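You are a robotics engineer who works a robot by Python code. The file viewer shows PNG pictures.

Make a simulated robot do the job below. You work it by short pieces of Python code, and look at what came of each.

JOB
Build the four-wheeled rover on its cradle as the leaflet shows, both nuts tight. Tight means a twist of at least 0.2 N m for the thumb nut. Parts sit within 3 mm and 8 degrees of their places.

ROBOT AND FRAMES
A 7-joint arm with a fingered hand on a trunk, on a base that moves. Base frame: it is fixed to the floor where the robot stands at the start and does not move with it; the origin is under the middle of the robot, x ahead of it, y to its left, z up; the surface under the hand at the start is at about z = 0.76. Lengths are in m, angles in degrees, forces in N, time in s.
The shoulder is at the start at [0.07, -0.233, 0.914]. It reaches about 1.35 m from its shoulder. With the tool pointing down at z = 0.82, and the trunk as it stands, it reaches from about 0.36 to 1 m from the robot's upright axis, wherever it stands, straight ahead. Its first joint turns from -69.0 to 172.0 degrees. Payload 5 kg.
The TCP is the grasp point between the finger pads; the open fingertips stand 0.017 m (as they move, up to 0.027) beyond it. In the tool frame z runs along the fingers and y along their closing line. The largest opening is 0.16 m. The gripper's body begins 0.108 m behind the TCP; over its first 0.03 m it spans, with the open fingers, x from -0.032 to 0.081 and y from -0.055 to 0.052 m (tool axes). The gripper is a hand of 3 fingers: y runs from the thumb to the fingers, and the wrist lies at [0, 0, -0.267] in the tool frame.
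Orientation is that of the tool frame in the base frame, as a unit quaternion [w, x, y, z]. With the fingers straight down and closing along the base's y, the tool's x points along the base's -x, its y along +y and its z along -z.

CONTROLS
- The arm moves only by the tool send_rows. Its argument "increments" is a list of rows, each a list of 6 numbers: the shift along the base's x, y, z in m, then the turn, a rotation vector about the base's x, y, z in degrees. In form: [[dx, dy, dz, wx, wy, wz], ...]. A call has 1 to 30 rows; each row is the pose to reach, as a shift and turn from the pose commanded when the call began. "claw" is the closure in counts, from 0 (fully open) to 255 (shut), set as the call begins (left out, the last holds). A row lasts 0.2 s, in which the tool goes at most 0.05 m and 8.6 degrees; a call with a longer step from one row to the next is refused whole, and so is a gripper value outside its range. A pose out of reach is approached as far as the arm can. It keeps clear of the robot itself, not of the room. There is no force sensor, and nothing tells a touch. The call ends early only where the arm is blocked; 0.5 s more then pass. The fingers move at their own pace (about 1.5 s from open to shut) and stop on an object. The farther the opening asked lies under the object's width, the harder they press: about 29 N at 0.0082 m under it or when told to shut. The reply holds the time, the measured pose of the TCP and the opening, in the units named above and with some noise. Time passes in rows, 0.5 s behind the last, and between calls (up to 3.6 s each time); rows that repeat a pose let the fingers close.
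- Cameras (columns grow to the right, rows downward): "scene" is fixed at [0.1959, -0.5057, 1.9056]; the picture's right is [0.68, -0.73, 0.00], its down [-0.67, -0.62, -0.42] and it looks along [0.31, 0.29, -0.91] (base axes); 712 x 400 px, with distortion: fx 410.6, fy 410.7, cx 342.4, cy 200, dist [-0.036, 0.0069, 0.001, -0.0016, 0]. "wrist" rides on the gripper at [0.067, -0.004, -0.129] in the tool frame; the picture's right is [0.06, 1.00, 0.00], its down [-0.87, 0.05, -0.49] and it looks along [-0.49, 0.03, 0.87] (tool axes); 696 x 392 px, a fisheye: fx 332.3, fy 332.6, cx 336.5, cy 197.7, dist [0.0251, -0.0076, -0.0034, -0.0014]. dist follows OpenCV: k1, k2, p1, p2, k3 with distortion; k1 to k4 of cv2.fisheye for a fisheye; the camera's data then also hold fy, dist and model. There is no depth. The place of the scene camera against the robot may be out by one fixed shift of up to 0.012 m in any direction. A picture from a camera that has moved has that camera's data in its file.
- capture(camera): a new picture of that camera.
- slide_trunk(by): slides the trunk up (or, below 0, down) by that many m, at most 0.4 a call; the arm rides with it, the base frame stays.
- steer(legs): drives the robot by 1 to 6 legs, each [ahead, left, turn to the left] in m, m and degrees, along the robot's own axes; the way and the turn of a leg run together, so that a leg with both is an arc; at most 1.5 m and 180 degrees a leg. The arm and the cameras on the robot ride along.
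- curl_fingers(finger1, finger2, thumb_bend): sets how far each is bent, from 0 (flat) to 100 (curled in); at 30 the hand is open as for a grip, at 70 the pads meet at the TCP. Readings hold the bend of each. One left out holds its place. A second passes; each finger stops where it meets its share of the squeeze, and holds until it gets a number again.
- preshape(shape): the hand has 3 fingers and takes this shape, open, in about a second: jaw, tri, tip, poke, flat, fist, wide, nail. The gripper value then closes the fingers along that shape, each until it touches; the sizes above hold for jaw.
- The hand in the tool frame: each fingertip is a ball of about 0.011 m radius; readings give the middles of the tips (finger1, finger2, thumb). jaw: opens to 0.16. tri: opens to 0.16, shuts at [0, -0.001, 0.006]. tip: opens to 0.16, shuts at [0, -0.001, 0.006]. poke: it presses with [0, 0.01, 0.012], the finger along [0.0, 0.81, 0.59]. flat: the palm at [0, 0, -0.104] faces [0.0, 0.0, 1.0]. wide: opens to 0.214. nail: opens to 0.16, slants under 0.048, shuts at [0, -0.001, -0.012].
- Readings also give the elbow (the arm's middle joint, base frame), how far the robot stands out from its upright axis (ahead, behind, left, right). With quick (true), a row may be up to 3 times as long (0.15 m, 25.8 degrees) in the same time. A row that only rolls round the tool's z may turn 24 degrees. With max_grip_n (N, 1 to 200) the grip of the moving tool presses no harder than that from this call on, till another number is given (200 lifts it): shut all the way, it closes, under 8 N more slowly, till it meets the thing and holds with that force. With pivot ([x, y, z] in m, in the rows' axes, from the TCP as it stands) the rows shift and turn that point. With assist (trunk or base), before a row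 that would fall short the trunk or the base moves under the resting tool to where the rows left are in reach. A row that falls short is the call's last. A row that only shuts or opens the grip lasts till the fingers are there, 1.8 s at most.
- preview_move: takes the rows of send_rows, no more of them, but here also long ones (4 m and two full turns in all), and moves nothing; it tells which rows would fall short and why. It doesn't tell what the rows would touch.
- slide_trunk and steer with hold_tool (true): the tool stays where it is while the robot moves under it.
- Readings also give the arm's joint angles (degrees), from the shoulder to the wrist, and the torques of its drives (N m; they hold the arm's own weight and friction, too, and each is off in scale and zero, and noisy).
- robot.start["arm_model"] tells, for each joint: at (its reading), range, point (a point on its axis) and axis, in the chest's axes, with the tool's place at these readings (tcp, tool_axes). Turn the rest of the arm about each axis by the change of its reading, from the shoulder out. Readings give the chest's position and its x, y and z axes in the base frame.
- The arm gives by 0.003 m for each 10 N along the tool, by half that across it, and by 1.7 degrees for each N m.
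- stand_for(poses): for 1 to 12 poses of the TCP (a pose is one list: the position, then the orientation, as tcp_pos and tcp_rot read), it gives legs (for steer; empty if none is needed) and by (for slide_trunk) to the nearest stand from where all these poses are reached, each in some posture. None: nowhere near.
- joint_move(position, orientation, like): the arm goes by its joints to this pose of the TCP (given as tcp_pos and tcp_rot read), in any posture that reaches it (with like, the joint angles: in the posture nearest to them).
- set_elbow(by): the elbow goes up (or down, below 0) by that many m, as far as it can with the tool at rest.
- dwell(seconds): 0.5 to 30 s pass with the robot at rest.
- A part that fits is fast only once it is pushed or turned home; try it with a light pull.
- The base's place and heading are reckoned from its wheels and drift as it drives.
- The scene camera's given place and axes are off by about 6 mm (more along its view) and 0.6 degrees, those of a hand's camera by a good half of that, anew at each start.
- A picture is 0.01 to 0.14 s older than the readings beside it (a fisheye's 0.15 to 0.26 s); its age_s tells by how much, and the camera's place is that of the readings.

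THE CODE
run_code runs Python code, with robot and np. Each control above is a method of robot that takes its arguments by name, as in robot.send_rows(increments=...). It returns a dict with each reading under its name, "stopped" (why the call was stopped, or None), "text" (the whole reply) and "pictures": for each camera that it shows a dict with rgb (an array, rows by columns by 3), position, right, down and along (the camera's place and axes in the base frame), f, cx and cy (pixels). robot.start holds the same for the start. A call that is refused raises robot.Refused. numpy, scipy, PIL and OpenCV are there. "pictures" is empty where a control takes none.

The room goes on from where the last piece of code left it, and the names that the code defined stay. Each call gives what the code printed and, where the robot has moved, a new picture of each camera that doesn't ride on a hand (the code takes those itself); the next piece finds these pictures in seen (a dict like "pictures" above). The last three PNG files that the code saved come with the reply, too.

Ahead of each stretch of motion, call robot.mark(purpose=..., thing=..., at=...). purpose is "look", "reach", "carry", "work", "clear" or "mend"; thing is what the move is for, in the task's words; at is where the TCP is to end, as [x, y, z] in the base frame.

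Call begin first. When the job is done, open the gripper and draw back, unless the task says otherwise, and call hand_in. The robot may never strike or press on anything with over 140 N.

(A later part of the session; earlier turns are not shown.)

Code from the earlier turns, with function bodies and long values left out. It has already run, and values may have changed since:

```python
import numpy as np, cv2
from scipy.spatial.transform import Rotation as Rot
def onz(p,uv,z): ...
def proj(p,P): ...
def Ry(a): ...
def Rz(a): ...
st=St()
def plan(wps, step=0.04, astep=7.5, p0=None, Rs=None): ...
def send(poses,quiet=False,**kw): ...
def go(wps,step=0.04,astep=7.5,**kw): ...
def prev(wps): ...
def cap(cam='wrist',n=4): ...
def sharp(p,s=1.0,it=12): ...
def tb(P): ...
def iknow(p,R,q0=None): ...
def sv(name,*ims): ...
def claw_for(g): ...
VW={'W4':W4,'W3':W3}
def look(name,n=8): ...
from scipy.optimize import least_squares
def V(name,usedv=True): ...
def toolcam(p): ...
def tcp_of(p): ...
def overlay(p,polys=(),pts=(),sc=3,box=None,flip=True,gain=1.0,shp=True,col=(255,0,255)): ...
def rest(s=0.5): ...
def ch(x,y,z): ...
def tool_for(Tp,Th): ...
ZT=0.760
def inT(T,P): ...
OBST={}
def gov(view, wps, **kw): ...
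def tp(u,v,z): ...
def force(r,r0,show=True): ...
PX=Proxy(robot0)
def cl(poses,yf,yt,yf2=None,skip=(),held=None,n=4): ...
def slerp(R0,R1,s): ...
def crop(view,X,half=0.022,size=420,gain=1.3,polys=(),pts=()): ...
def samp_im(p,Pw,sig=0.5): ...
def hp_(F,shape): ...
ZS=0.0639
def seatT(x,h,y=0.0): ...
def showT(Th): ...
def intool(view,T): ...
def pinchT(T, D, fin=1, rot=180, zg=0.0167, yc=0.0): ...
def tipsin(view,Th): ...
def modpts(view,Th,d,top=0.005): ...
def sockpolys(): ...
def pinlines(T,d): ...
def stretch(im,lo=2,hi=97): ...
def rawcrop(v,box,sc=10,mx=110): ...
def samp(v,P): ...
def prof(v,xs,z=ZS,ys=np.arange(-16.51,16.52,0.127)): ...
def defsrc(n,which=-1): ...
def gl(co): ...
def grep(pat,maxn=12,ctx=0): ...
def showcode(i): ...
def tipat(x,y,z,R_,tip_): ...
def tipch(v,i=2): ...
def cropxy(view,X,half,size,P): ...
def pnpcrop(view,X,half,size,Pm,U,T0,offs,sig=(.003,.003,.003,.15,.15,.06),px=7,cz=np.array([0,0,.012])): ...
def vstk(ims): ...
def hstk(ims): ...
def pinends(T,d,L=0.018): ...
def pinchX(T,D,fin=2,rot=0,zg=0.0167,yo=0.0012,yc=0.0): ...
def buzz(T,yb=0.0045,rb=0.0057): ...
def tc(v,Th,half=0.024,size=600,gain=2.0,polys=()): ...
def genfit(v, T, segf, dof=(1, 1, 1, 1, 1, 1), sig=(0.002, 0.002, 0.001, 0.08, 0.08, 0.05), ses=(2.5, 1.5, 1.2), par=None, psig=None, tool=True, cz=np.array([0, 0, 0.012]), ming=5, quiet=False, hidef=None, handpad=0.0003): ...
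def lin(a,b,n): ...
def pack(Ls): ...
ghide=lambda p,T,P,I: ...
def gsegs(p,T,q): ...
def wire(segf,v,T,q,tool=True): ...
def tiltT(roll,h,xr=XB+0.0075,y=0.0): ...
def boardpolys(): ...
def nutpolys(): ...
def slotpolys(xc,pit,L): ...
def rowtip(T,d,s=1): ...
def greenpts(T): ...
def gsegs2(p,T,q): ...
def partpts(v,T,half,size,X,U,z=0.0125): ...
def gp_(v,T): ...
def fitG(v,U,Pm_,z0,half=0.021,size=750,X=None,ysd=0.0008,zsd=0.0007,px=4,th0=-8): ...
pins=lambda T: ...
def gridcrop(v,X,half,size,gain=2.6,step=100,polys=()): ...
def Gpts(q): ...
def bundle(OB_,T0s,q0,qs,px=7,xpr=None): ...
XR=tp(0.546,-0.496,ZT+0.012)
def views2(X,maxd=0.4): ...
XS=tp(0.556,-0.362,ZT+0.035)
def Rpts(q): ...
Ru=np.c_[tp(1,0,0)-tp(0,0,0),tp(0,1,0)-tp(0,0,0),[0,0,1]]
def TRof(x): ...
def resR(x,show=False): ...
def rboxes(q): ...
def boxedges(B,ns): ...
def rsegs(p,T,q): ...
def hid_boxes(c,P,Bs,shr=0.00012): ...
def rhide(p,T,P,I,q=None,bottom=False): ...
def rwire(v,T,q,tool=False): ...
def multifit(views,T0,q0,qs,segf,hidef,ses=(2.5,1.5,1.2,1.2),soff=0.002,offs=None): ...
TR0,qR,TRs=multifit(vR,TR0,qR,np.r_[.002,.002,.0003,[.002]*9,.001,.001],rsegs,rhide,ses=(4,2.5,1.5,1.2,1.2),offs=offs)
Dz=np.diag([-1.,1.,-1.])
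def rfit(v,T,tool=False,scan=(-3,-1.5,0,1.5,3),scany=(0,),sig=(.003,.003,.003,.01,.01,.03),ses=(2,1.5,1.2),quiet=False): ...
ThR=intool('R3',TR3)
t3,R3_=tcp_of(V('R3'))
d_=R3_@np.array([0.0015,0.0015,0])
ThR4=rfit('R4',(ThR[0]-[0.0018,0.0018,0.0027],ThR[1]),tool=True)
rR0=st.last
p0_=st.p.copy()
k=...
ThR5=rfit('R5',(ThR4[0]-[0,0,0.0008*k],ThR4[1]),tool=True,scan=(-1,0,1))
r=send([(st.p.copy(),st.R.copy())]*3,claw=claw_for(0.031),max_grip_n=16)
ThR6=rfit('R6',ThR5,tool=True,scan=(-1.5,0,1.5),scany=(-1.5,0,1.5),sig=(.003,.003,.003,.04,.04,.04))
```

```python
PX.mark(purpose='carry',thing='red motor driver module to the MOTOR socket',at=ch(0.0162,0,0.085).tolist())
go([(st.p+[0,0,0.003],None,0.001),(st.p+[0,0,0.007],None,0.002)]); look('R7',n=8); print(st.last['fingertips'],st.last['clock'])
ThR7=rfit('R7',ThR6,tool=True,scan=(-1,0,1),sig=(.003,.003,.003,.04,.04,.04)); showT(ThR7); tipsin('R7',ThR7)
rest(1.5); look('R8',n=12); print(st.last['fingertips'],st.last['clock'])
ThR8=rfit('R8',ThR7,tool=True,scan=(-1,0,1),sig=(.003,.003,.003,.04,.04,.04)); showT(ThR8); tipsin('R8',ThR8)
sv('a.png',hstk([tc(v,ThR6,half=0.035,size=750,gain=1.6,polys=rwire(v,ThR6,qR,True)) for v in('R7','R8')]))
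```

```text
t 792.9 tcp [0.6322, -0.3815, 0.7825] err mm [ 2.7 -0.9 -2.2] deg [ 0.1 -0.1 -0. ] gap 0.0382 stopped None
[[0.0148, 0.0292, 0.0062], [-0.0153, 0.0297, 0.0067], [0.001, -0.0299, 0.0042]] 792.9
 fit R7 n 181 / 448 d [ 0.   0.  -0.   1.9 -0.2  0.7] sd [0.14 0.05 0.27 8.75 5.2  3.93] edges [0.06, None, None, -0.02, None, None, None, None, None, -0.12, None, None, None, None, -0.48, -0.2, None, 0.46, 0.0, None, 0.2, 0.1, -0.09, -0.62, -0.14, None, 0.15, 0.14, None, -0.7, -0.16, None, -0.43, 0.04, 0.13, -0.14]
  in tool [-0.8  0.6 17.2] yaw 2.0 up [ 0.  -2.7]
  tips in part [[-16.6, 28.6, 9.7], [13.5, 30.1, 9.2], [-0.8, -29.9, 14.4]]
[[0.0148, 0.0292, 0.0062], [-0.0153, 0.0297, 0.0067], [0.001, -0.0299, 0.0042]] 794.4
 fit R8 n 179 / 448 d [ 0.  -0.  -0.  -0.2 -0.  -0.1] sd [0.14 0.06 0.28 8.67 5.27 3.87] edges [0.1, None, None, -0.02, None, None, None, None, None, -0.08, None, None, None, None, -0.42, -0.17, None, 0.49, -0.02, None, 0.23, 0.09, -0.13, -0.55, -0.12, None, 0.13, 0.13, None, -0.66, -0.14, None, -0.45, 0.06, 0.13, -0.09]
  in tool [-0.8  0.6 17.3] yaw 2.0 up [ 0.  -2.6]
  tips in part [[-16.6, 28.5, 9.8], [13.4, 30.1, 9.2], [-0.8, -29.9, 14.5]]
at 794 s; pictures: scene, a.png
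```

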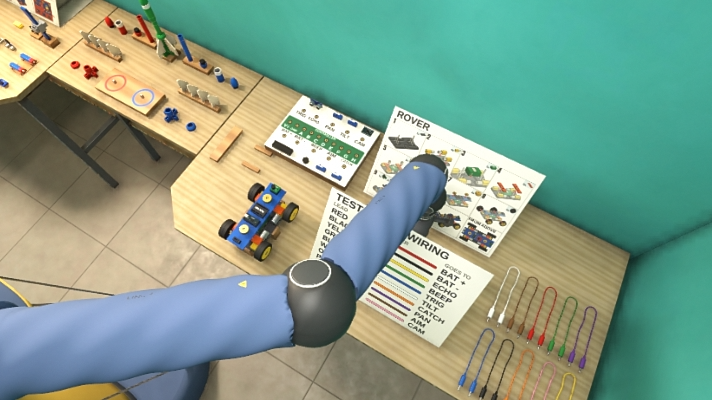

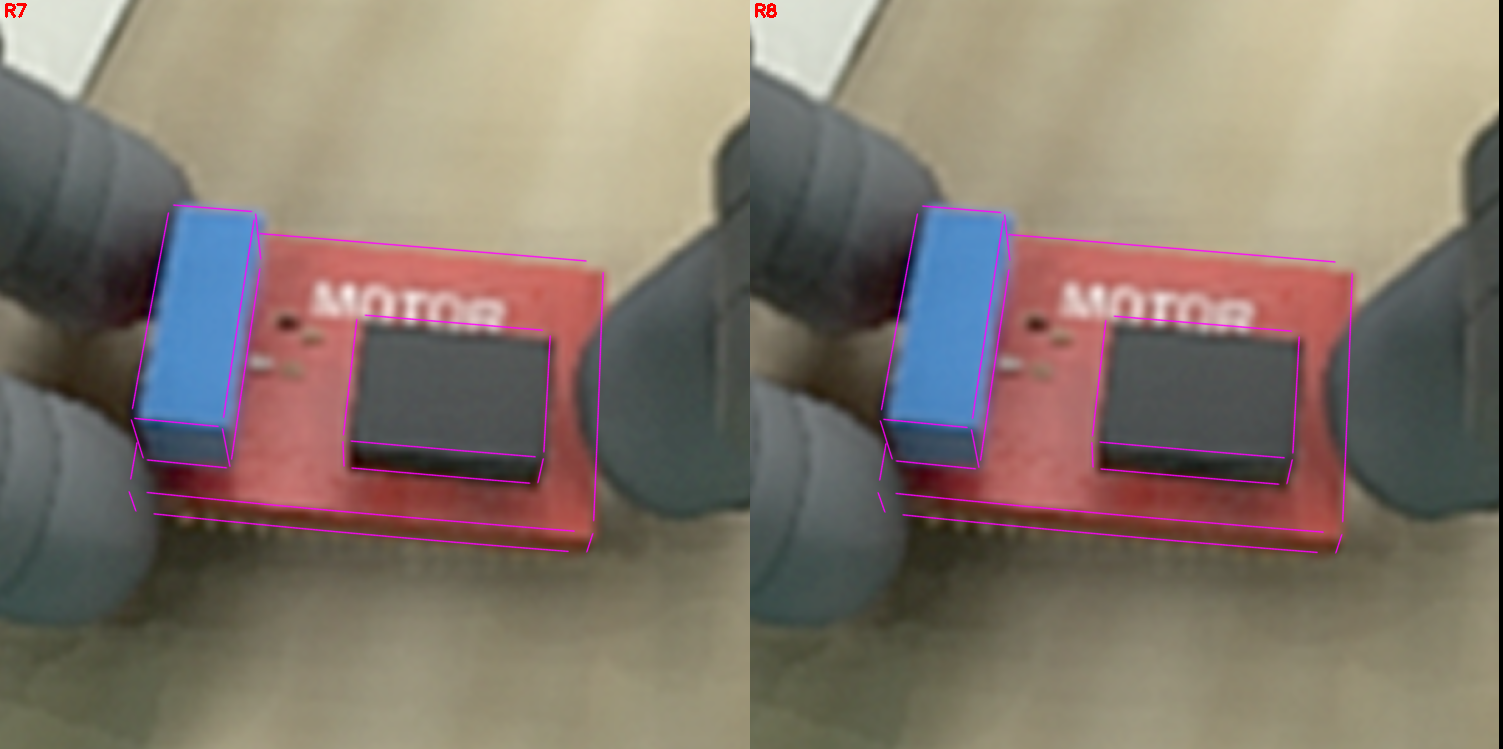

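```python
OBST.pop('red',None); XM=0.0162
def redpts(T):
    return inT(T,np.vstack([np.array([[x,y,z] for x in np.linspace(B[0,0],B[1,0],8) for y in np.linspace(B[0,1],B[1,1],10) for z in(B[0,2],B[1,2])]) for B in rboxes(qR)]+[np.array([[a*.0115,y,0] for a in(-1,1) for y in np.linspace(-.018,.018,8)])]))
heldR=redpts(ThR8)
t8,R8=tcp_of(V('R8')); u8=tb(t8)
Tg=(ch(XM,0,ZS+0.012),st.CH[1]@Rz(-1.5)); pm,Rm_=tool_for(Tg,ThR8)
wps=[(t8+Ru@[0.003,0.003,0.022],None,0.012),(tp(0.558,-0.455,0.85),slerp(R8,Rm_,0.08),0.03),(tp(0.567,-0.33,0.875),slerp(R8,Rm_,0.3),0.04),(tp(0.545,-0.215,0.90),slerp(R8,Rm_,0.55),0.04),(tp(0.46,-0.135,0.922),slerp(R8,Rm_,0.8),0.04),(pm+Ru@[0.025,-0.005,0.02],Rm_,0.04),(pm,Rm_,0.016)]
Pp=plan([(w_[0],w_[1],0.005) for w_ in wps],p0=t8,Rs=R8,astep=2)
c_=cl(Pp[3:],0.030,0.030,n=6,held=heldR); print(c_)
q_=None; ac=[]
for p_,R_ in Pp[::8]+[Pp[-1]]:
    q_,ok,a_=iknow(p_,R_,q_); ac.append((bool(ok),float(a_)))
print(ac,q_,len(plan(wps,p0=t8,Rs=R8)))
if c_[0][1]>5 and min(a for o,a in ac)>0.02 and 'every row is in reach' in prev(wps):
    gov('R8',wps); rest(); look('R9',n=12); rR0=st.last; print(st.last['fingertips'],st.last['joint angles'])
    ThR9=rfit('R9',ThR8,tool=True,scan=(-1,0,1),sig=(.003,.003,.003,.04,.04,.04)); showT(ThR9); tipsin('R9',ThR9)
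    sv('a.png',overlay(V('R9'),sockpolys()+nutpolys()+boardpolys(),sc=2,gain=1.2))
```

```text
[('nano', 10.6, 'f1tip'), ('sock', 11.7, 'held'), ('nutF', 13.6, 'held'), ('pcb', 19.7, 'f2tip'), ('studs', 20.2, 'held'), ('green', 21.7, 'f2tip')]
[(True, 0.031), (True, 0.038), (True, 0.048), (True, 0.055), (True, 0.061), (True, 0.067), (True, 0.069), (True, 0.071), (True, 0.085), (True, 0.096), (True, 0.109), (True, 0.131), (True, 0.147), (True, 0.163), (True, 0.176), (True, 0.179)] [ 102.   52. -122.  118.  -69.   -5.   63.] 23
every row is in reach
fingertips at the last pose, as now bent (base frame): [[0.351, -0.012, 0.886], [0.381, -0.005, 0.885], [0.379, -0.066, 0.89]]
t 799.5 tcp [0.3673, -0.0325, 0.8943] err mm [ 1.4  0.7 -1.6] deg [-0.1 -0.1  0.1] gap 0.0302 stopped None
[[0.0147, 0.0254, 0.0065], [-0.016, 0.0265, 0.0059], [-0.0002, -0.0267, 0.0048]] [97.8, 53.6, -115.7, 117.8, -73.1, -6.2, 62.2]
 fit R9 n 49 / 448 d [ 0.   0.1 -0.3 -0.7 18.5  3.9] sd [ 0.34  0.25  0.64 29.04 10.06 14.5 ] edges [None, None, None, -0.05, None, None, None, None, None, None, None, None, None, None, None, None, None, None, -0.03, None, None, -0.02, None, None, -0.05, None, None, 0.04, None, None, 0.18, None, None, 0.17, 0.02, 0.03]
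  in tool [ 0.6  1.6 18.5] yaw 2.4 up [-2. -3.]
  tips in part [[-15.5, 23.8, 10.3], [15.1, 26.3, 11.9], [1.5, -27.4, 15.2]]
at 800 s; pictures: scene, a.png
```

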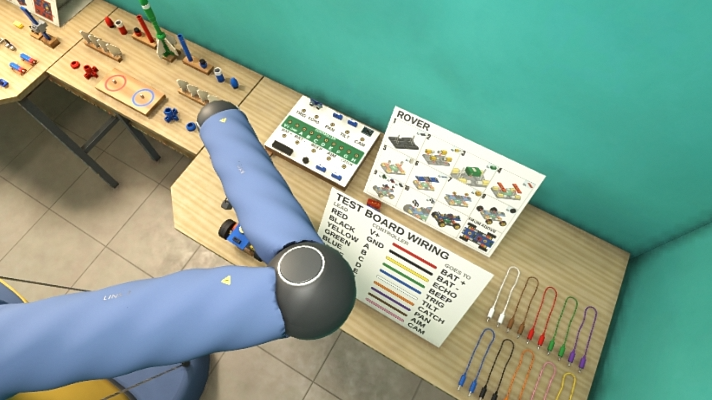

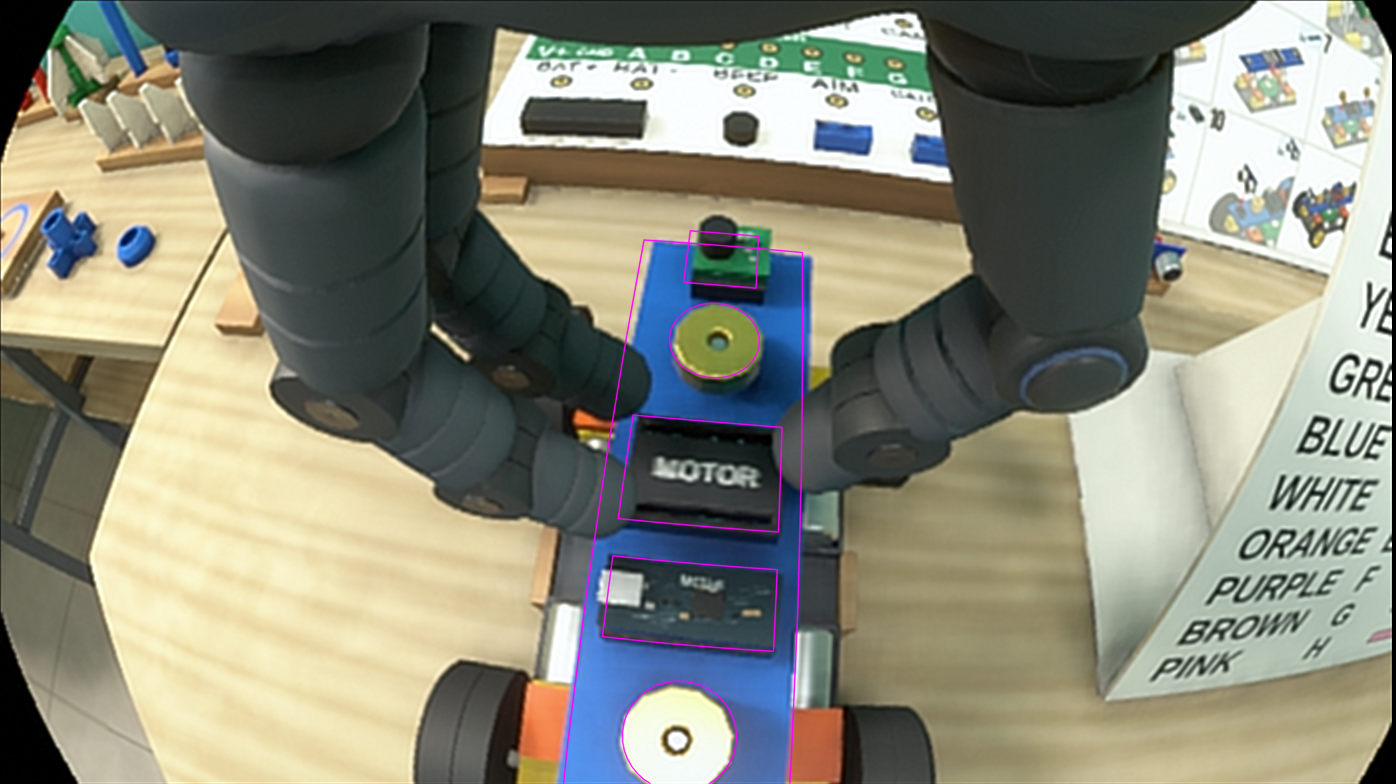

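```python
S9=cap('scene',16)
im=S9['rgb'][165:245,335:435]; im=cv2.resize(sharp(S9,0.8,8)['rgb'][165:245,335:435],None,fx=12,fy=12,interpolation=cv2.INTER_LANCZOS4); sv('a.png',im)
sv('b.png',crop('R9',XS,0.07,900,gain=1.3))
for z in (0.01,0.02,0.04): print(z,tb(onz(S9,np.array([373.,203.]),ZT+z)))
print(proj(S9,XS),proj(S9,XR))
print([ (l['clock'],l['finger_gap']) for l in st.log[-4:]])
```

```text
0.01 [ 0.58243885 -0.34394035  0.77      ]
0.02 [ 0.57812901 -0.34561649  0.78      ]
0.04 [ 0.56950931 -0.34896876  0.8       ]
[374.4568437  209.35369204] [412.0062452  237.08733678]
[(790.1, 0.0501), (791.5, 0.0397), (792.9, 0.0382), (799.5, 0.0302)]
at 800 s; pictures: a.png, b.png
```

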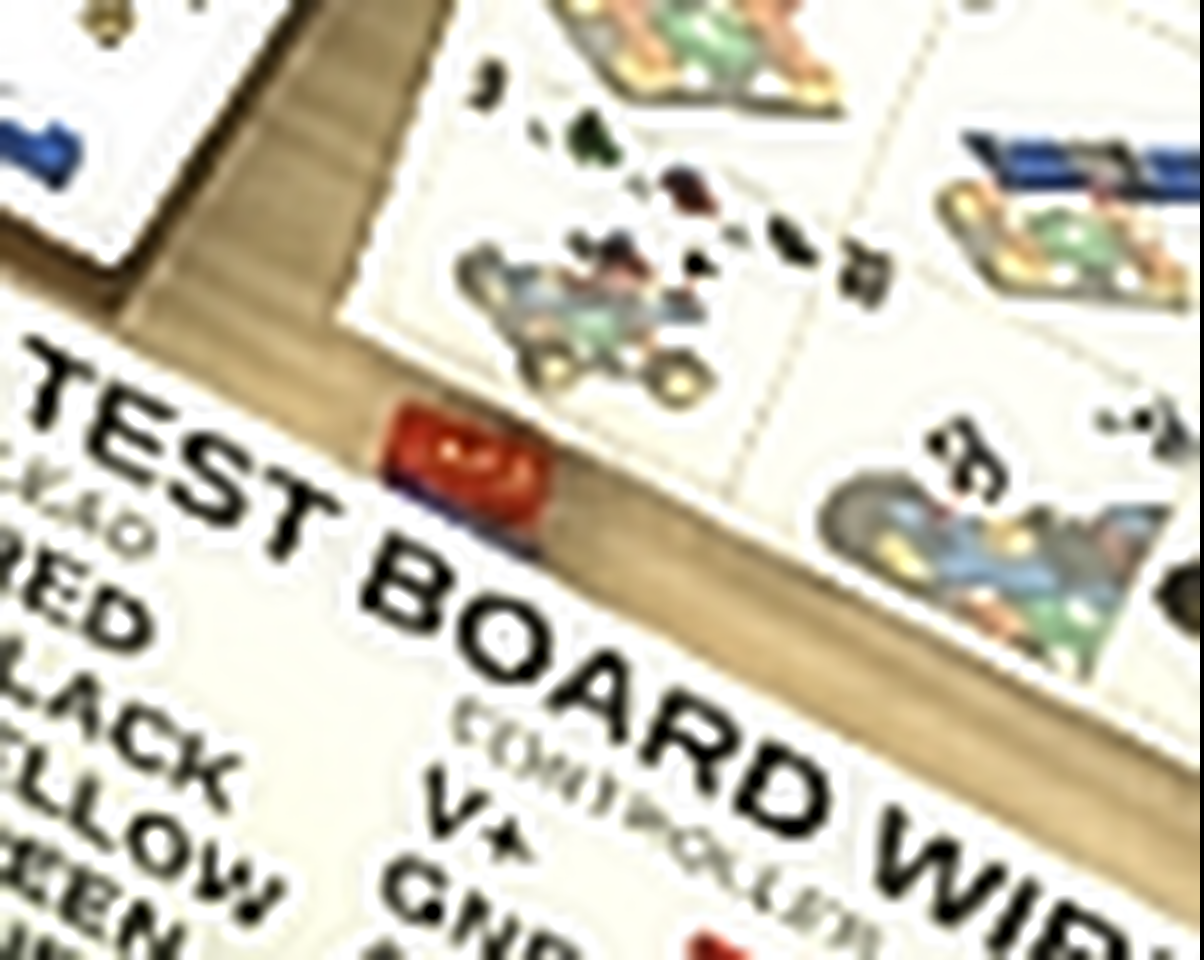

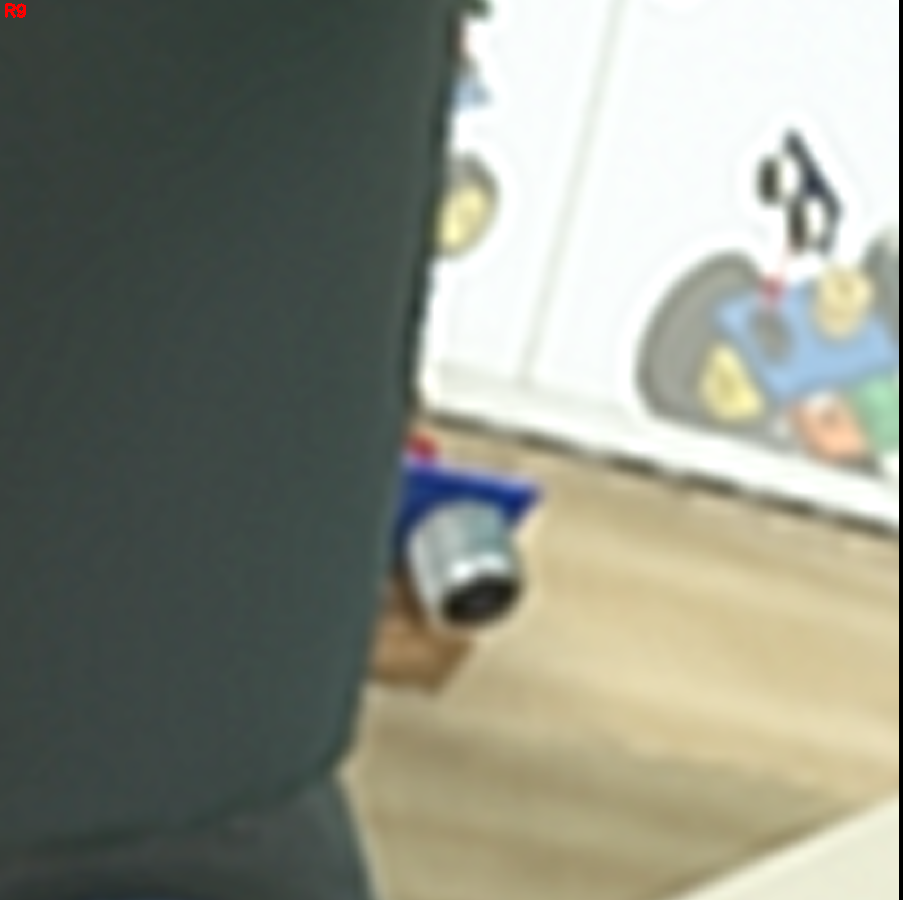

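```python
t9,R9=tcp_of(V('R9')); Rg=Ru@Dz
XRf=tp(0.582,-0.344,ZT+0.015)
wps=[(t9+Ru@[0.03,-0.006,0.024],None,0.03),(tp(0.47,-0.14,0.915),Rg,0.045),(tp(0.56,-0.20,0.885),Rg,0.045),(tp(0.592,-0.265,0.858),Rg,0.04)]
Pp=plan([(w_[0],w_[1],0.005) for w_ in wps],p0=t9,Rs=R9,astep=2)
c_=cl(Pp,0.04,0.04,n=6); print(c_)
q_=None; ac=[]
for p_,R_ in Pp[::8]+[Pp[-1]]:
    q_,ok,a_=iknow(p_,R_,q_); ac.append((bool(ok),float(a_)))
print(ac,q_)
if c_[0][1]>8 and min(a for o,a in ac)>0.02 and 'every row is in reach' in prev(wps):
    PX.mark(purpose='mend',thing='red motor driver module, dropped behind the sensor',at=wps[-1][0].tolist())
    gov('R9',wps,claw=claw_for(0.056),max_grip_n=200); rest(); look('R10',n=16); print(st.last['fingertips'])
    sv('a.png',overlay(V('R10'),[],sc=2,gain=1.2)); sv('b.png',crop('R10',XRf,0.05,1000,gain=1.5))
```

```text
[('nano', 17.4, 'f1tip'), ('sock', 19.1, 'f1tip'), ('green', 20.3, 'f1tip'), ('pcb', 23.7, 'f2tip'), ('nutF', 25.7, 'f2tip'), ('testboard', 26.6, 'f2tip')]
[(True, 0.177), (True, 0.168), (True, 0.146), (True, 0.129), (True, 0.112), (True, 0.102), (True, 0.1), (True, 0.093), (True, 0.091), (True, 0.092)] [  93.   46. -117.   73.  -67.    9.   29.]
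every row is in reach
fingertips at the last pose, as now bent (base frame): [[0.617, -0.125, 0.851], [0.646, -0.119, 0.851], [0.642, -0.174, 0.852]]
t 802.5 tcp [0.6346, -0.1418, 0.8602] err mm [3.9 1.5 0.2] deg [0.1 0.1 0.3] gap 0.0558 stopped None
[[0.0143, 0.0392, 0.0061], [-0.0149, 0.0379, 0.0065], [-0.0001, -0.0406, 0.0054]]
at 803 s; pictures: scene, a.png, b.png
```

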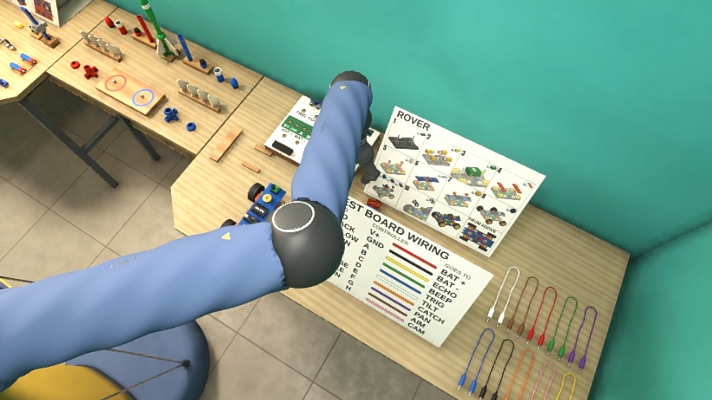

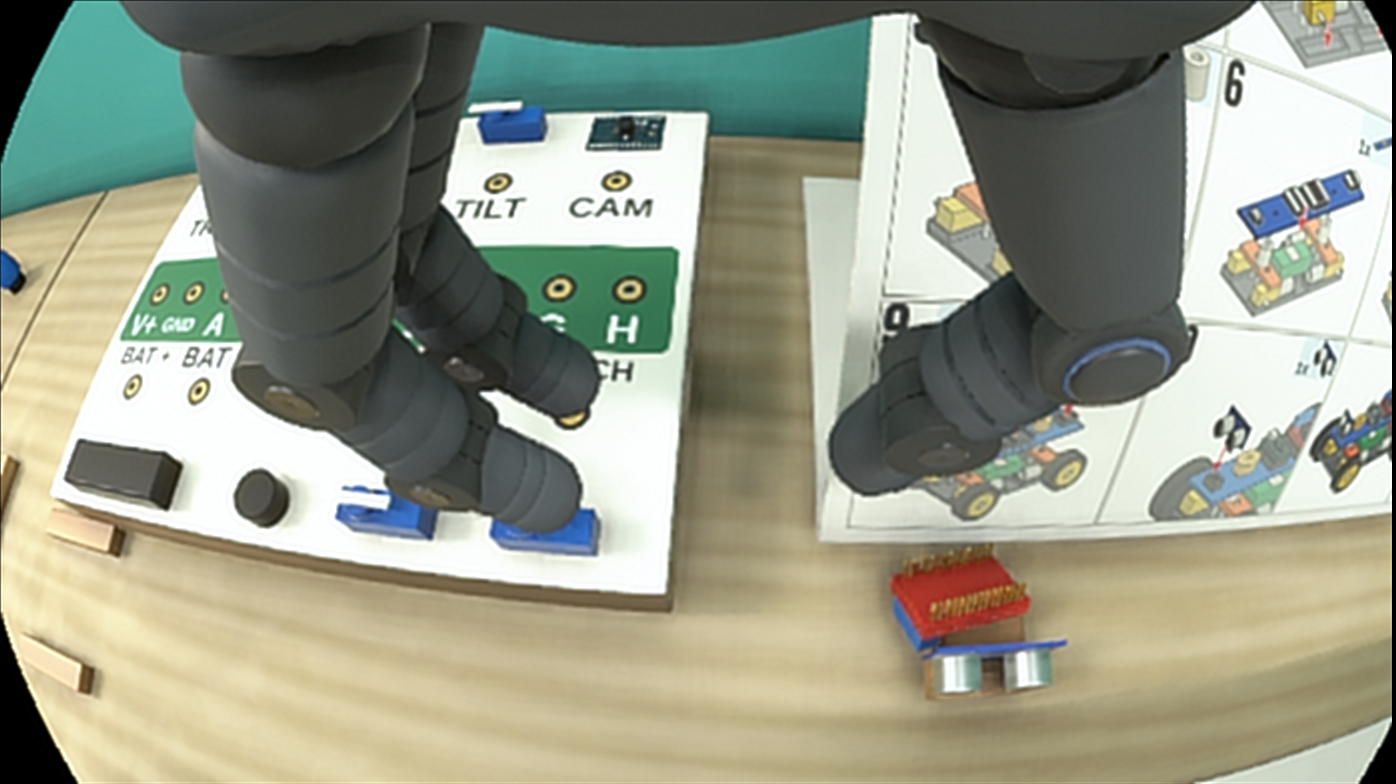

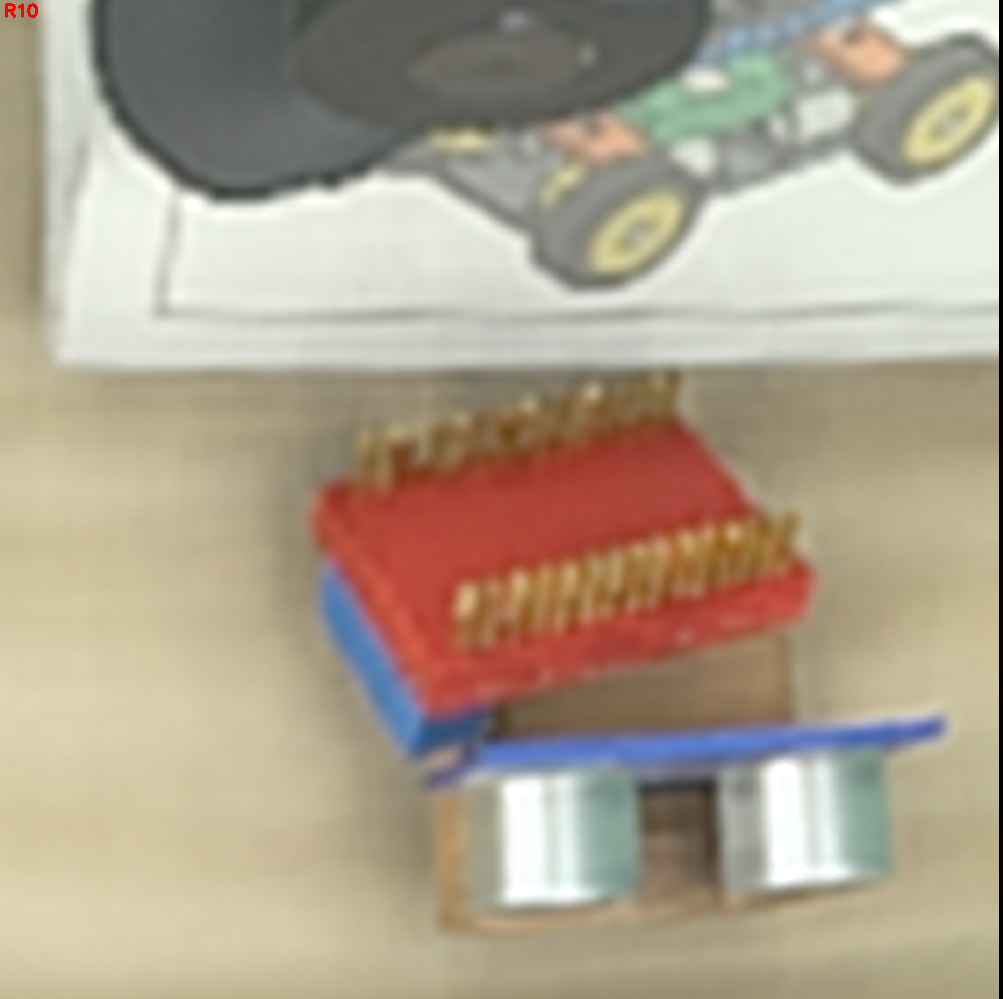

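```python
PR={'bpp':((14,21,6.9),(415,672)),'bmp':((-14,21,6.9),(318,487)),'bmm':((-14,-21,6.9),(690,415)),'bpm':((14,-21,6.9),(812,570)),'spp':((14,21,12),(425,712)),'spm':((14,-21,12),(808,612)),'smp':((-14,21,12),(310,525)),'tpp':((11,20,21),(412,755)),'tmp':((-11,20,21),(322,615)),
'p1':((11.5,17.8,0),(468,588)),'p2':((11.5,-17.8,0),(790,512)),'p3':((-11.5,17.8,0),(375,430)),'p4':((-11.5,-17.8,0),(675,375))}
Pm=np.array([v[0] for v in PR.values()])/1000; Uu=np.array([v[1] for v in PR.values()],float)
T0_=(tp(0.585,-0.344,ZT+0.024),Ru@Ry(195))
def TT_(x): return (T0_[0]+x[:3],Rot.from_rotvec(x[3:]).as_matrix()@T0_[1])
f_=lambda x:(cropxy('R10',XRf,0.05,1000,inT(TT_(x),Pm))-Uu).ravel()/4
s=least_squares(f_,np.zeros(6),x_scale=[.001]*3+[.02]*3); TRf=TT_(s.x); print(np.round(s.fun*4).reshape(-1,2).tolist(),np.round(np.sqrt(np.diag(np.linalg.inv(s.jac.T@s.jac)))*1000,1))
def showR(T):
    print('origin',np.round(tb(T[0]),4),'axes(u,v,z) x',np.round(Ru.T@T[1][:,0],3),'y',np.round(Ru.T@T[1][:,1],3),'z',np.round(Ru.T@T[1][:,2],3))
    K={'tmp':(-11,20,21),'tmm':(-11,12,21),'tpp':(11,20,21),'tpm':(11,12,21),'hmm':(-9.75,-15.75,18),'hpm':(2.8,-15.75,18),'spm':(14,-21,12),'spp':(14,21,12),'smm':(-14,-21,12),'endP':(0,21,9.5),'endM':(0,-21,9.5)}
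    print({k:np.round((tb(inT(T,np.array([v])/1000)[0])-[0,0,ZT])*1000,1).tolist() for k,v in K.items()})
showR(TRf)
rhb=lambda p,T,P,I,q=None: rhide(p,T,P,I,q,bottom=True)
sv('a.png',crop('R10',XRf,0.05,1000,gain=1.5,polys=rwire('R10',TRf,qR)))
ims=[gridcrop(v,XS,0.04,500,gain=1.3,step=50) for v in ('L2','R2','D8','D1','D5','R10')]
sv('b.png',vstk([hstk(ims[:3]),hstk(ims[3:])]))
```

```text
[[14.0, -3.0], [0.0, -1.0], [-7.0, -3.0], [6.0, 4.0], [-3.0, -3.0], [-1.0, 2.0], [4.0, 1.0], [-5.0, -1.0], [3.0, -6.0], [-8.0, -0.0], [2.0, -2.0], [-10.0, 10.0], [4.0, 2.0]] [ 0.4  0.4  1.2 10.6 11.   5.8]
origin [ 0.5833 -0.3507  0.779 ] axes(u,v,z) x [-0.771 -0.211  0.601] y [-0.215  0.974  0.066] z [-0.6   -0.078 -0.796]
{'tmp': [574.9, -330.6, -3.0], 'tmm': [576.6, -338.4, -3.5], 'tpp': [557.9, -335.2, 10.3], 'tpm': [559.6, -343.0, 9.7], 'hmm': [583.4, -365.4, -2.2], 'hpm': [573.7, -368.1, 5.3], 'spm': [569.8, -375.1, 16.5], 'spp': [560.8, -334.2, 19.3], 'smm': [591.4, -369.2, -0.3], 'endP': [573.1, -331.0, 12.9], 'endM': [582.1, -371.9, 10.1]}
at 803 s; pictures: a.png, b.png
```

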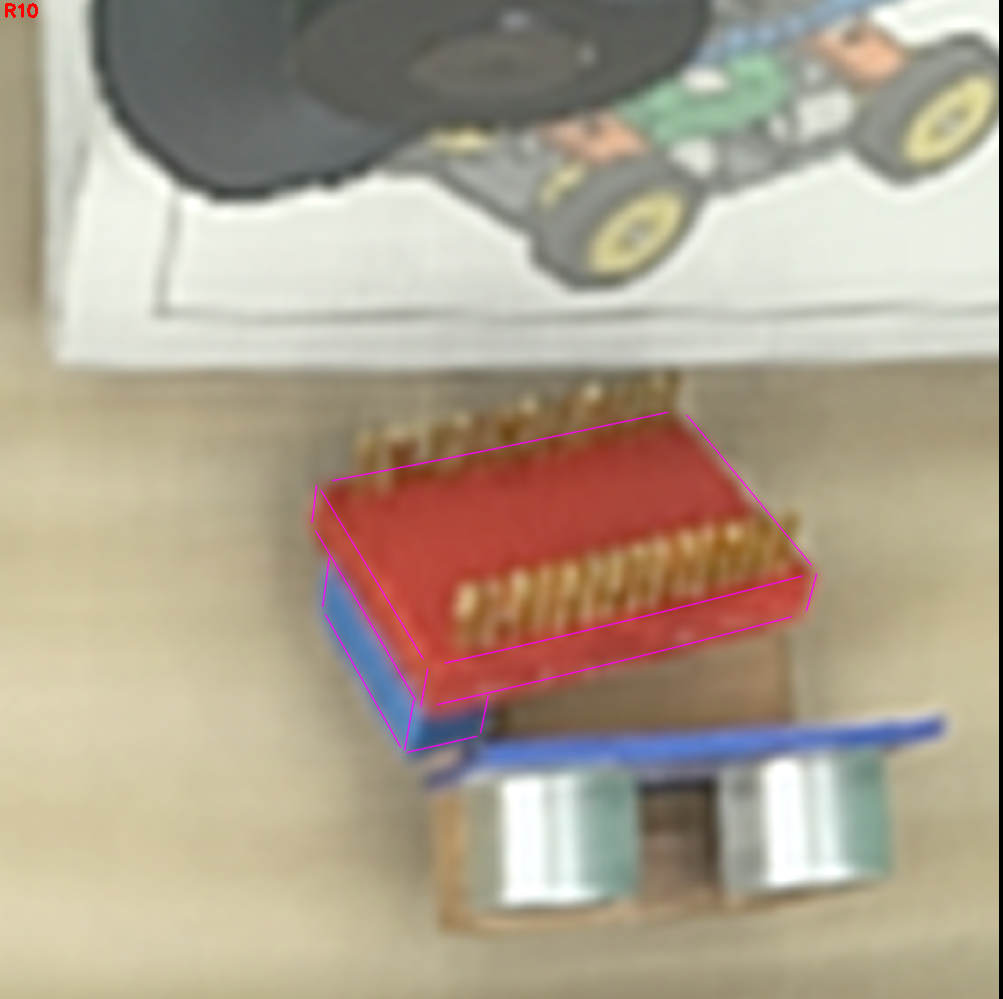

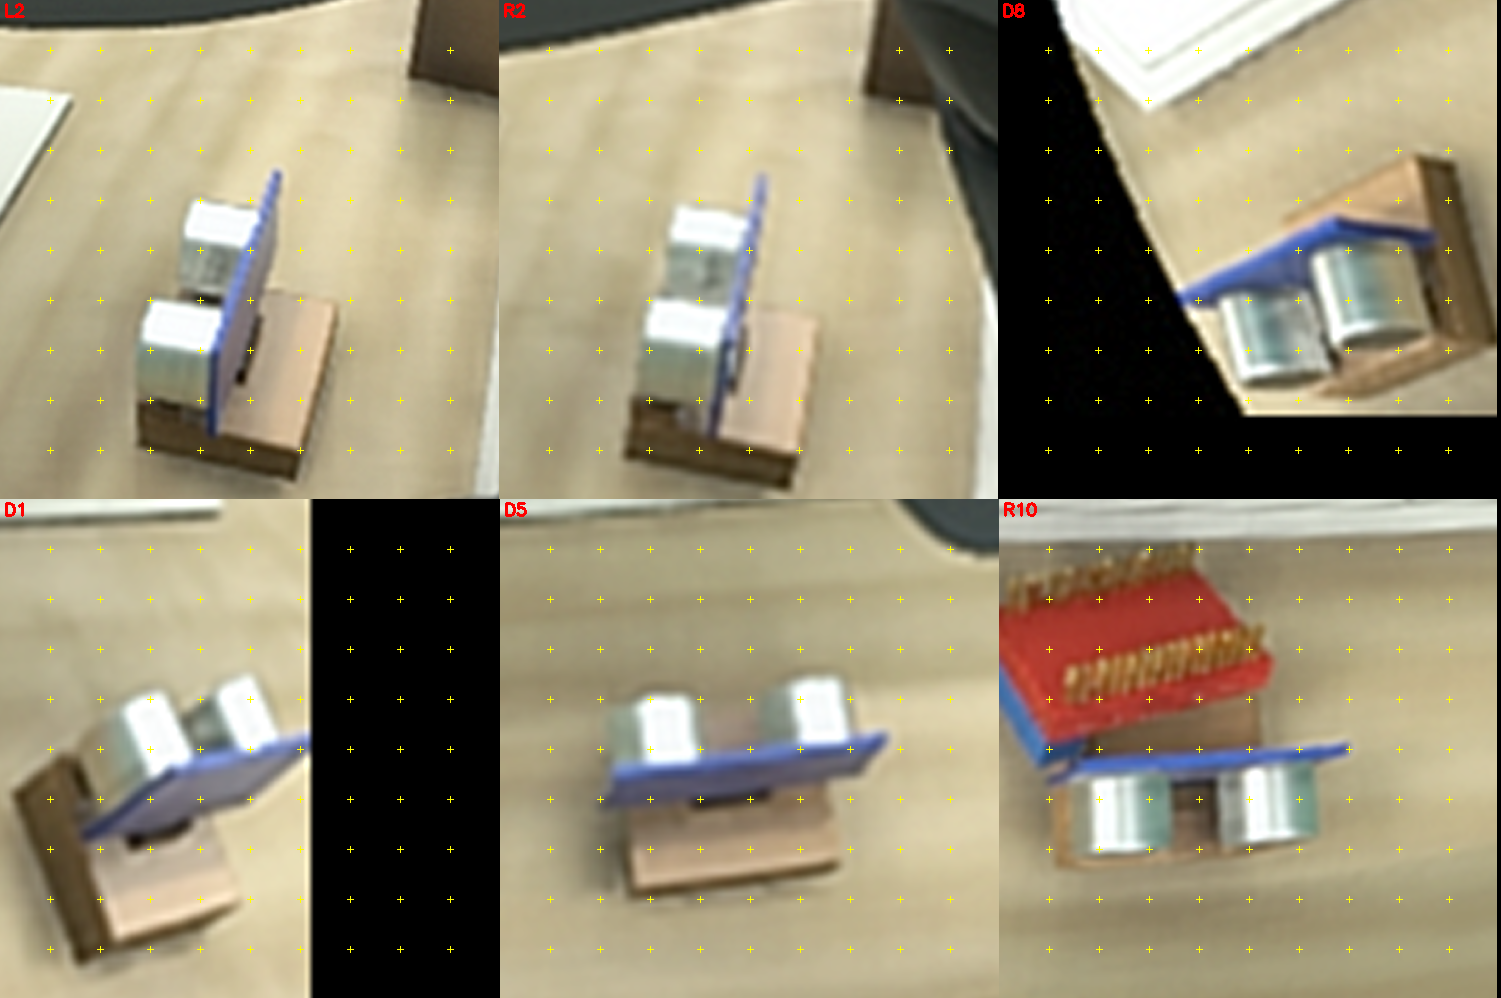

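```python
# q: stand a,b,h ; pcb x centre, half len, zb, zt ; can r, len, yc, zc ; pcb half thickness
def Spts(q):
    a,b,h,xc,hl,zb,zt=q[:7]; P={}
    for n,sb in(('m',-1),('p',1)):
        P['T'+n]=(xc,sb*hl,zt); P['B'+n]=(xc,sb*hl,zb)
        for m,sa in(('m',-1),('p',1)): P['t'+m+n]=(sa*a,sb*b,h); P['b'+m+n]=(sa*a,sb*b,0)
    return P
OBS_={'L2':dict(Tp=(277,171),Tm=(213,352),Bm=(213,434),tpm=(298,447),tpp=(337,301),bpm=(297,480),bmm=(137,445)),
'R2':dict(Tp=(262,175),Bm=(214,433),tpm=(297,457),tpp=(320,318),bpm=(290,489),bmm=(125,458)),
'D8':dict(Tm=(337,222),Tp=(178,298),Bm=(435,238),tpm=(417,156),bpm=(455,163),bmm=(497,343)),
'D1':dict(Tm=(180,270),Bm=(85,335),tpm=(115,445),tpp=(241,403),bpm=(80,465),bmm=(14,293),tmm=(68,257)),
'D5':dict(Tm=(113,273),Tp=(387,238),tpm=(133,387),tpp=(339,357)),
'R10':dict(Tm=(349,248),Tp=(85,265),Bp=(48,280))}
qS0=np.array([14,20,10,0,22.5,13,33])/1000; nv=len(OBS_)
def TSof(x): return (tp(0.556+x[0],-0.362+x[1],ZT),Ru@Rz(np.degrees(x[2])))
sgS=np.r_[.01,.01,.2,[.005]*7,[.0015]*(3*nv)]
def resS(x,show=False):
    P=Spts(qS0+x[3:10]); T=TSof(x); out=[]
    for j,(v,U) in enumerate(OBS_.items()):
        X=inT(T,np.array([P[n] for n in U]))-x[10+3*j:13+3*j]
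        e=cropxy(v,XS,0.04,500,X)-np.array(list(U.values()),float); out.append(e.ravel()/2.5)
        if show: print(v,np.round(e).astype(int).tolist(),np.round(x[10+3*j:13+3*j]*1000,1))
    return np.r_[np.concatenate(out),x/sgS]
s=least_squares(resS,np.zeros(len(sgS)),x_scale=sgS); resS(s.x,True)
TS0=TSof(s.x); qS=np.r_[qS0+s.x[3:10],0.008,0.012,0.013,(qS0+s.x[3:10])[5:7].mean(),0.0008]; offS=s.x[10:].reshape(-1,3)
print(np.round(qS*1000,1),tb(TS0[0]),np.degrees(s.x[2]))
def sboxes(q,stand=True):
    a,b,h,xc,hl,zb,zt,r,l,yc,zc,ht=q[:12]
    return ([np.array([[-a,-b,0],[a,b,h]])] if stand else [np.array([[1,1,1],[1.001,1.001,1.001]])])+[np.array([[xc-ht,-hl,zb],[xc+ht,hl,zt]])]
def ssegs(p,T,q,stand=True):
    a,b,h,xc,hl,zb,zt,r,l,yc,zc,ht=q[:12]; Bs=sboxes(q,stand); L=boxedges(Bs[0],(14,18,4))+boxedges(Bs[1],(1,30,12))
    if p is not None: st.cS=T[1].T@(p['position']-T[0])
    c=st.cS; an=np.linspace(0,2*np.pi,36,endpoint=False)
    for s_ in(-1,1):
        a0=np.arctan2(c[2]-zc,c[1]-s_*yc); da=np.arccos(r/np.hypot(c[2]-zc,c[1]-s_*yc))
        for k in(-1,1): y_,z_=s_*yc+r*np.cos(a0+k*da),zc+r*np.sin(a0+k*da); L.append(lin((xc-ht,y_,z_),(xc-ht-l,y_,z_),9))
        for x_ in(xc-ht-l,xc-ht): L.append((np.c_[np.full(36,x_),s_*yc+r*np.cos(an),zc+r*np.sin(an)],np.c_[0*an,-np.sin(an),np.cos(an)]))
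    return pack(L)
def hid_cans(c,P,q):
    a,b,h,xc,hl,zb,zt,r,l,yc,zc,ht=q[:12]; d=c-P; d/=np.linalg.norm(d,axis=1)[:,None]; hid=np.zeros(len(P),bool)
    for t in np.r_[np.arange(0.0005,0.004,0.0005),np.arange(0.004,0.06,0.001)]:
        Q=P+d*t; hid|=(Q[:,0]<xc-ht)&(Q[:,0]>xc-ht-l+0.0001)&(np.hypot(np.abs(Q[:,1])-yc,Q[:,2]-zc)<r-0.0001)
    return hid
def shide0(p,T,P,I,q,stand=True):
    c=T[1].T@(p['position']-T[0]); h=hid_boxes(c,P,sboxes(q,stand))|hid_cans(c,P,q)
    return h if stand else h|(I<12)
def swire(v,T,q,tool=False,stand=True):
    p=toolcam(VW[v]) if tool else V(v); P,Dd,I=ssegs(p,T,q,stand); h=shide0(p,T,P,I,q,stand); out=[]
    for k in range(I.max()+1):
        idx=np.where((I==k)&~h)[0]
        for g in np.split(idx,np.where(np.diff(idx)>1)[0]+1):
            if len(g)>1: out.append(inT(T,P[g]))
    return out
ims=[crop(v,XS,0.04,500,gain=1.3,polys=swire(v,(TS0[0]-offS[j],TS0[1]),qS)) for j,v in enumerate(OBS_)]
sv('b.png',vstk([hstk(ims[:3]),hstk(ims[3:])]))
```

```text
L2 [[1, 1], [0, -2], [-2, -1], [1, 0], [1, 2], [-3, -1], [2, 0]] [ 0.   1.  -0.3]
R2 [[2, 2], [-2, 1], [1, -4], [1, 0], [0, 2], [0, -1]] [ 0.1  0.4 -0.2]
D8 [[0, -1], [-1, 0], [0, -1], [-2, 0], [0, 1], [4, 1]] [ 0.4 -1.1  0.2]
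D1 [[-3, -1], [3, 3], [6, -7], [5, -1], [2, 0], [3, 0], [-15, 6]] [-0.2 -1.  -1.5]
D5 [[-1, -3], [-2, -1], [2, 0], [1, 3]] [-0.6  1.6  0.5]
R10 [[1, 0], [-1, -1], [0, 1]] [ 0.3 -0.9  0.7]
[13.8 17.7  8.7 -0.1 22.4 13.2 32.6  8.  12.  13.  22.9  0.8] [ 0.55573061 -0.35955147  0.76      ] 1.1069982179950955
at 803 s; pictures: b.png
```

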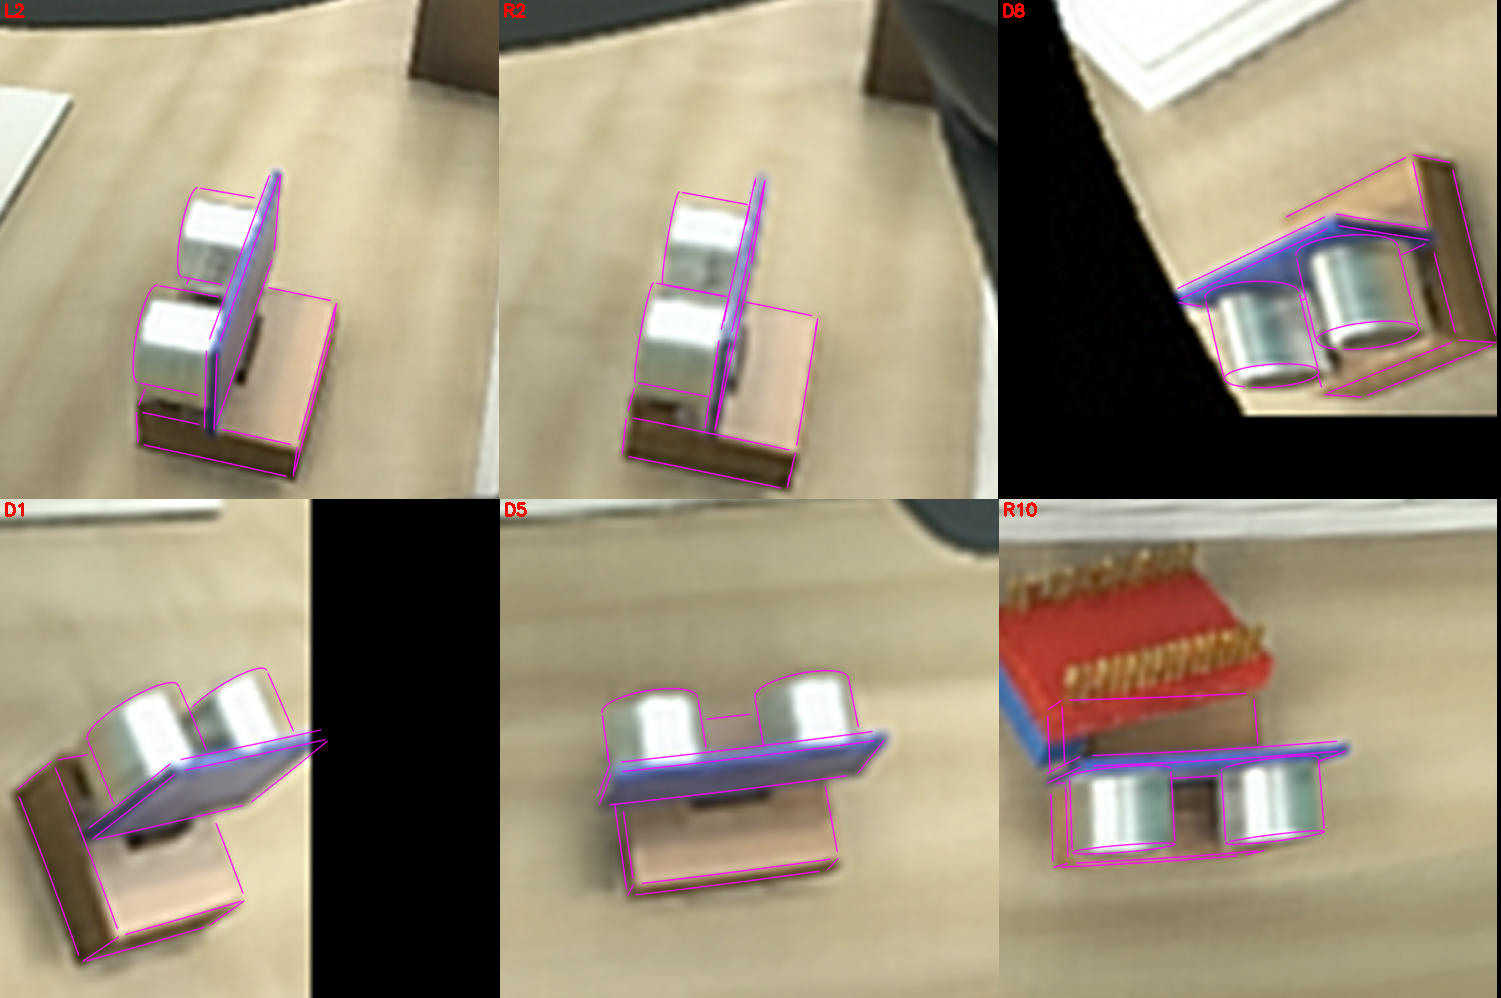

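```python
exec(defsrc('multifit').replace('def multifit','def multifit2').replace("P=segf(None,None,q0+x[3:3+nq])[0]; out=[]","out=[]").replace("m,nn,ok=M[j]; e=","m,nn,ok=M[j]; P=segf(ps[j],TT(x,j),q0+x[3:3+nq])[0]; e="))
def shide(p,T,P,I,q=None,stand=True):
    q=qS if q is None else q; h=shide0(p,T,P,I,q,stand)
    if p.get('noStand'): h|=I<12
    return h
qS[10]-=0.002
vS=['L2','R2','D8','D1','D5','L1','D6','R3']; offs=np.array([offS[i] for i in(0,1,2,3,4,0,2,1)])
TS0,qS,TSs=multifit2(vS,TS0,qS,np.r_[[.001]*7,.0005,.001,.001,.002,.00005],ssegs,shide,ses=(2.5,1.5,1.2),offs=offs,soff=0.0015)
print(tb(TS0[0]),np.degrees(Rot.from_matrix(Ru.T@TS0[1]).as_rotvec()))
ims=[crop(v,XS,0.04,500,gain=1.3,polys=swire(v,T_,qS)) for v,T_ in zip(vS[:5],TSs)]+[crop('R10',XS,0.04,500,gain=1.3,polys=swire('R10',TS0,qS))]
sv('b.png',vstk([hstk(ims[:3]),hstk(ims[3:])]))
def senspts(T,stand=True):
    a,b,h,xc,hl,zb,zt,r,l,yc,zc,ht=qS[:12]; L=[]
    if stand: L.append(np.array([[x,y,z] for x in np.linspace(-a,a,20) for y in np.linspace(-b,b,24) for z in(h/2,h)]))
    L.append(np.array([[xc+x,y,z] for x in(-ht,ht) for y in np.linspace(-hl,hl,31) for z in np.linspace(zb,zt,14)]))
    L.append(np.array([[xc-ht-x,s_*yc+r*np.cos(t),zc+r*np.sin(t)] for s_ in(-1,1) for x in np.linspace(0,l,8) for t in np.linspace(0,6.28,30)]))
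    return inT(T,np.vstack(L))
OBST['sensor']=senspts(TS0)
TRf2,_=genfit('R10',TRf,rsegs,par=qR,tool=False,sig=(.003,.003,.003,.05,.05,.05),hidef=rhb,ses=(1.5,1.2)); showR(TRf2)
```

```text
q [13.61 17.93  8.94  0.07 22.25 13.78 32.56  7.87 12.11 12.9  20.55  0.83] 
sd [0.54 0.68 0.97 0.05 0.1  0.1  0.04 0.11 0.22 0.16 0.04 0.05 0.05 0.11
 0.02]
offs [[-0.2, 1.1, -0.6], [0.2, -0.2, 0.1], [1.5, -1.0, 0.3], [-0.7, -0.1, -2.0], [-0.8, 0.5, 0.8], [-0.1, 0.8, 1.0], [0.0, 0.6, 0.9], [0.0, -1.5, -1.5]] [np.int64(222), np.int64(220), np.int64(239), np.int64(203), np.int64(162), np.int64(222), np.int64(208), np.int64(214)]
[ 0.55595828 -0.36033774  0.76      ] [0.         0.         1.22669034]
 fit R10 n 65 / 448 d [ -0.1  -0.3   1.   -9.4  -3.3 -20.6] sd [ 1.49  0.83  1.62 15.96 20.11 11.6 ] edges [None, None, 0.26, 0.11, -0.71, -0.69, None, None, -0.72, None, None, 0.14, None, None, None, -0.66, None, 0.43, 0.0, None, 0.12, None, None, -0.46, None, None, None, None, None, None, None, None, None, None, None, None]
origin [ 0.5828 -0.3512  0.7782] axes(u,v,z) x [-0.768 -0.231  0.597] y [-0.225  0.97   0.086] z [-0.599 -0.068 -0.797]
{'tmp': [574.1, -330.7, -3.4], 'tmm': [575.9, -338.4, -4.1], 'tpp': [557.2, -335.8, 9.7], 'tpm': [559.0, -343.5, 9.0], 'hmm': [583.0, -365.4, -3.4], 'hpm': [573.4, -368.4, 4.1], 'spm': [569.6, -375.6, 15.1], 'spp': [560.1, -334.9, 18.8], 'smm': [591.1, -369.1, -1.6], 'endP': [572.3, -331.5, 12.4], 'endM': [581.8, -372.2, 8.8]}
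at 803 s; pictures: b.png
```

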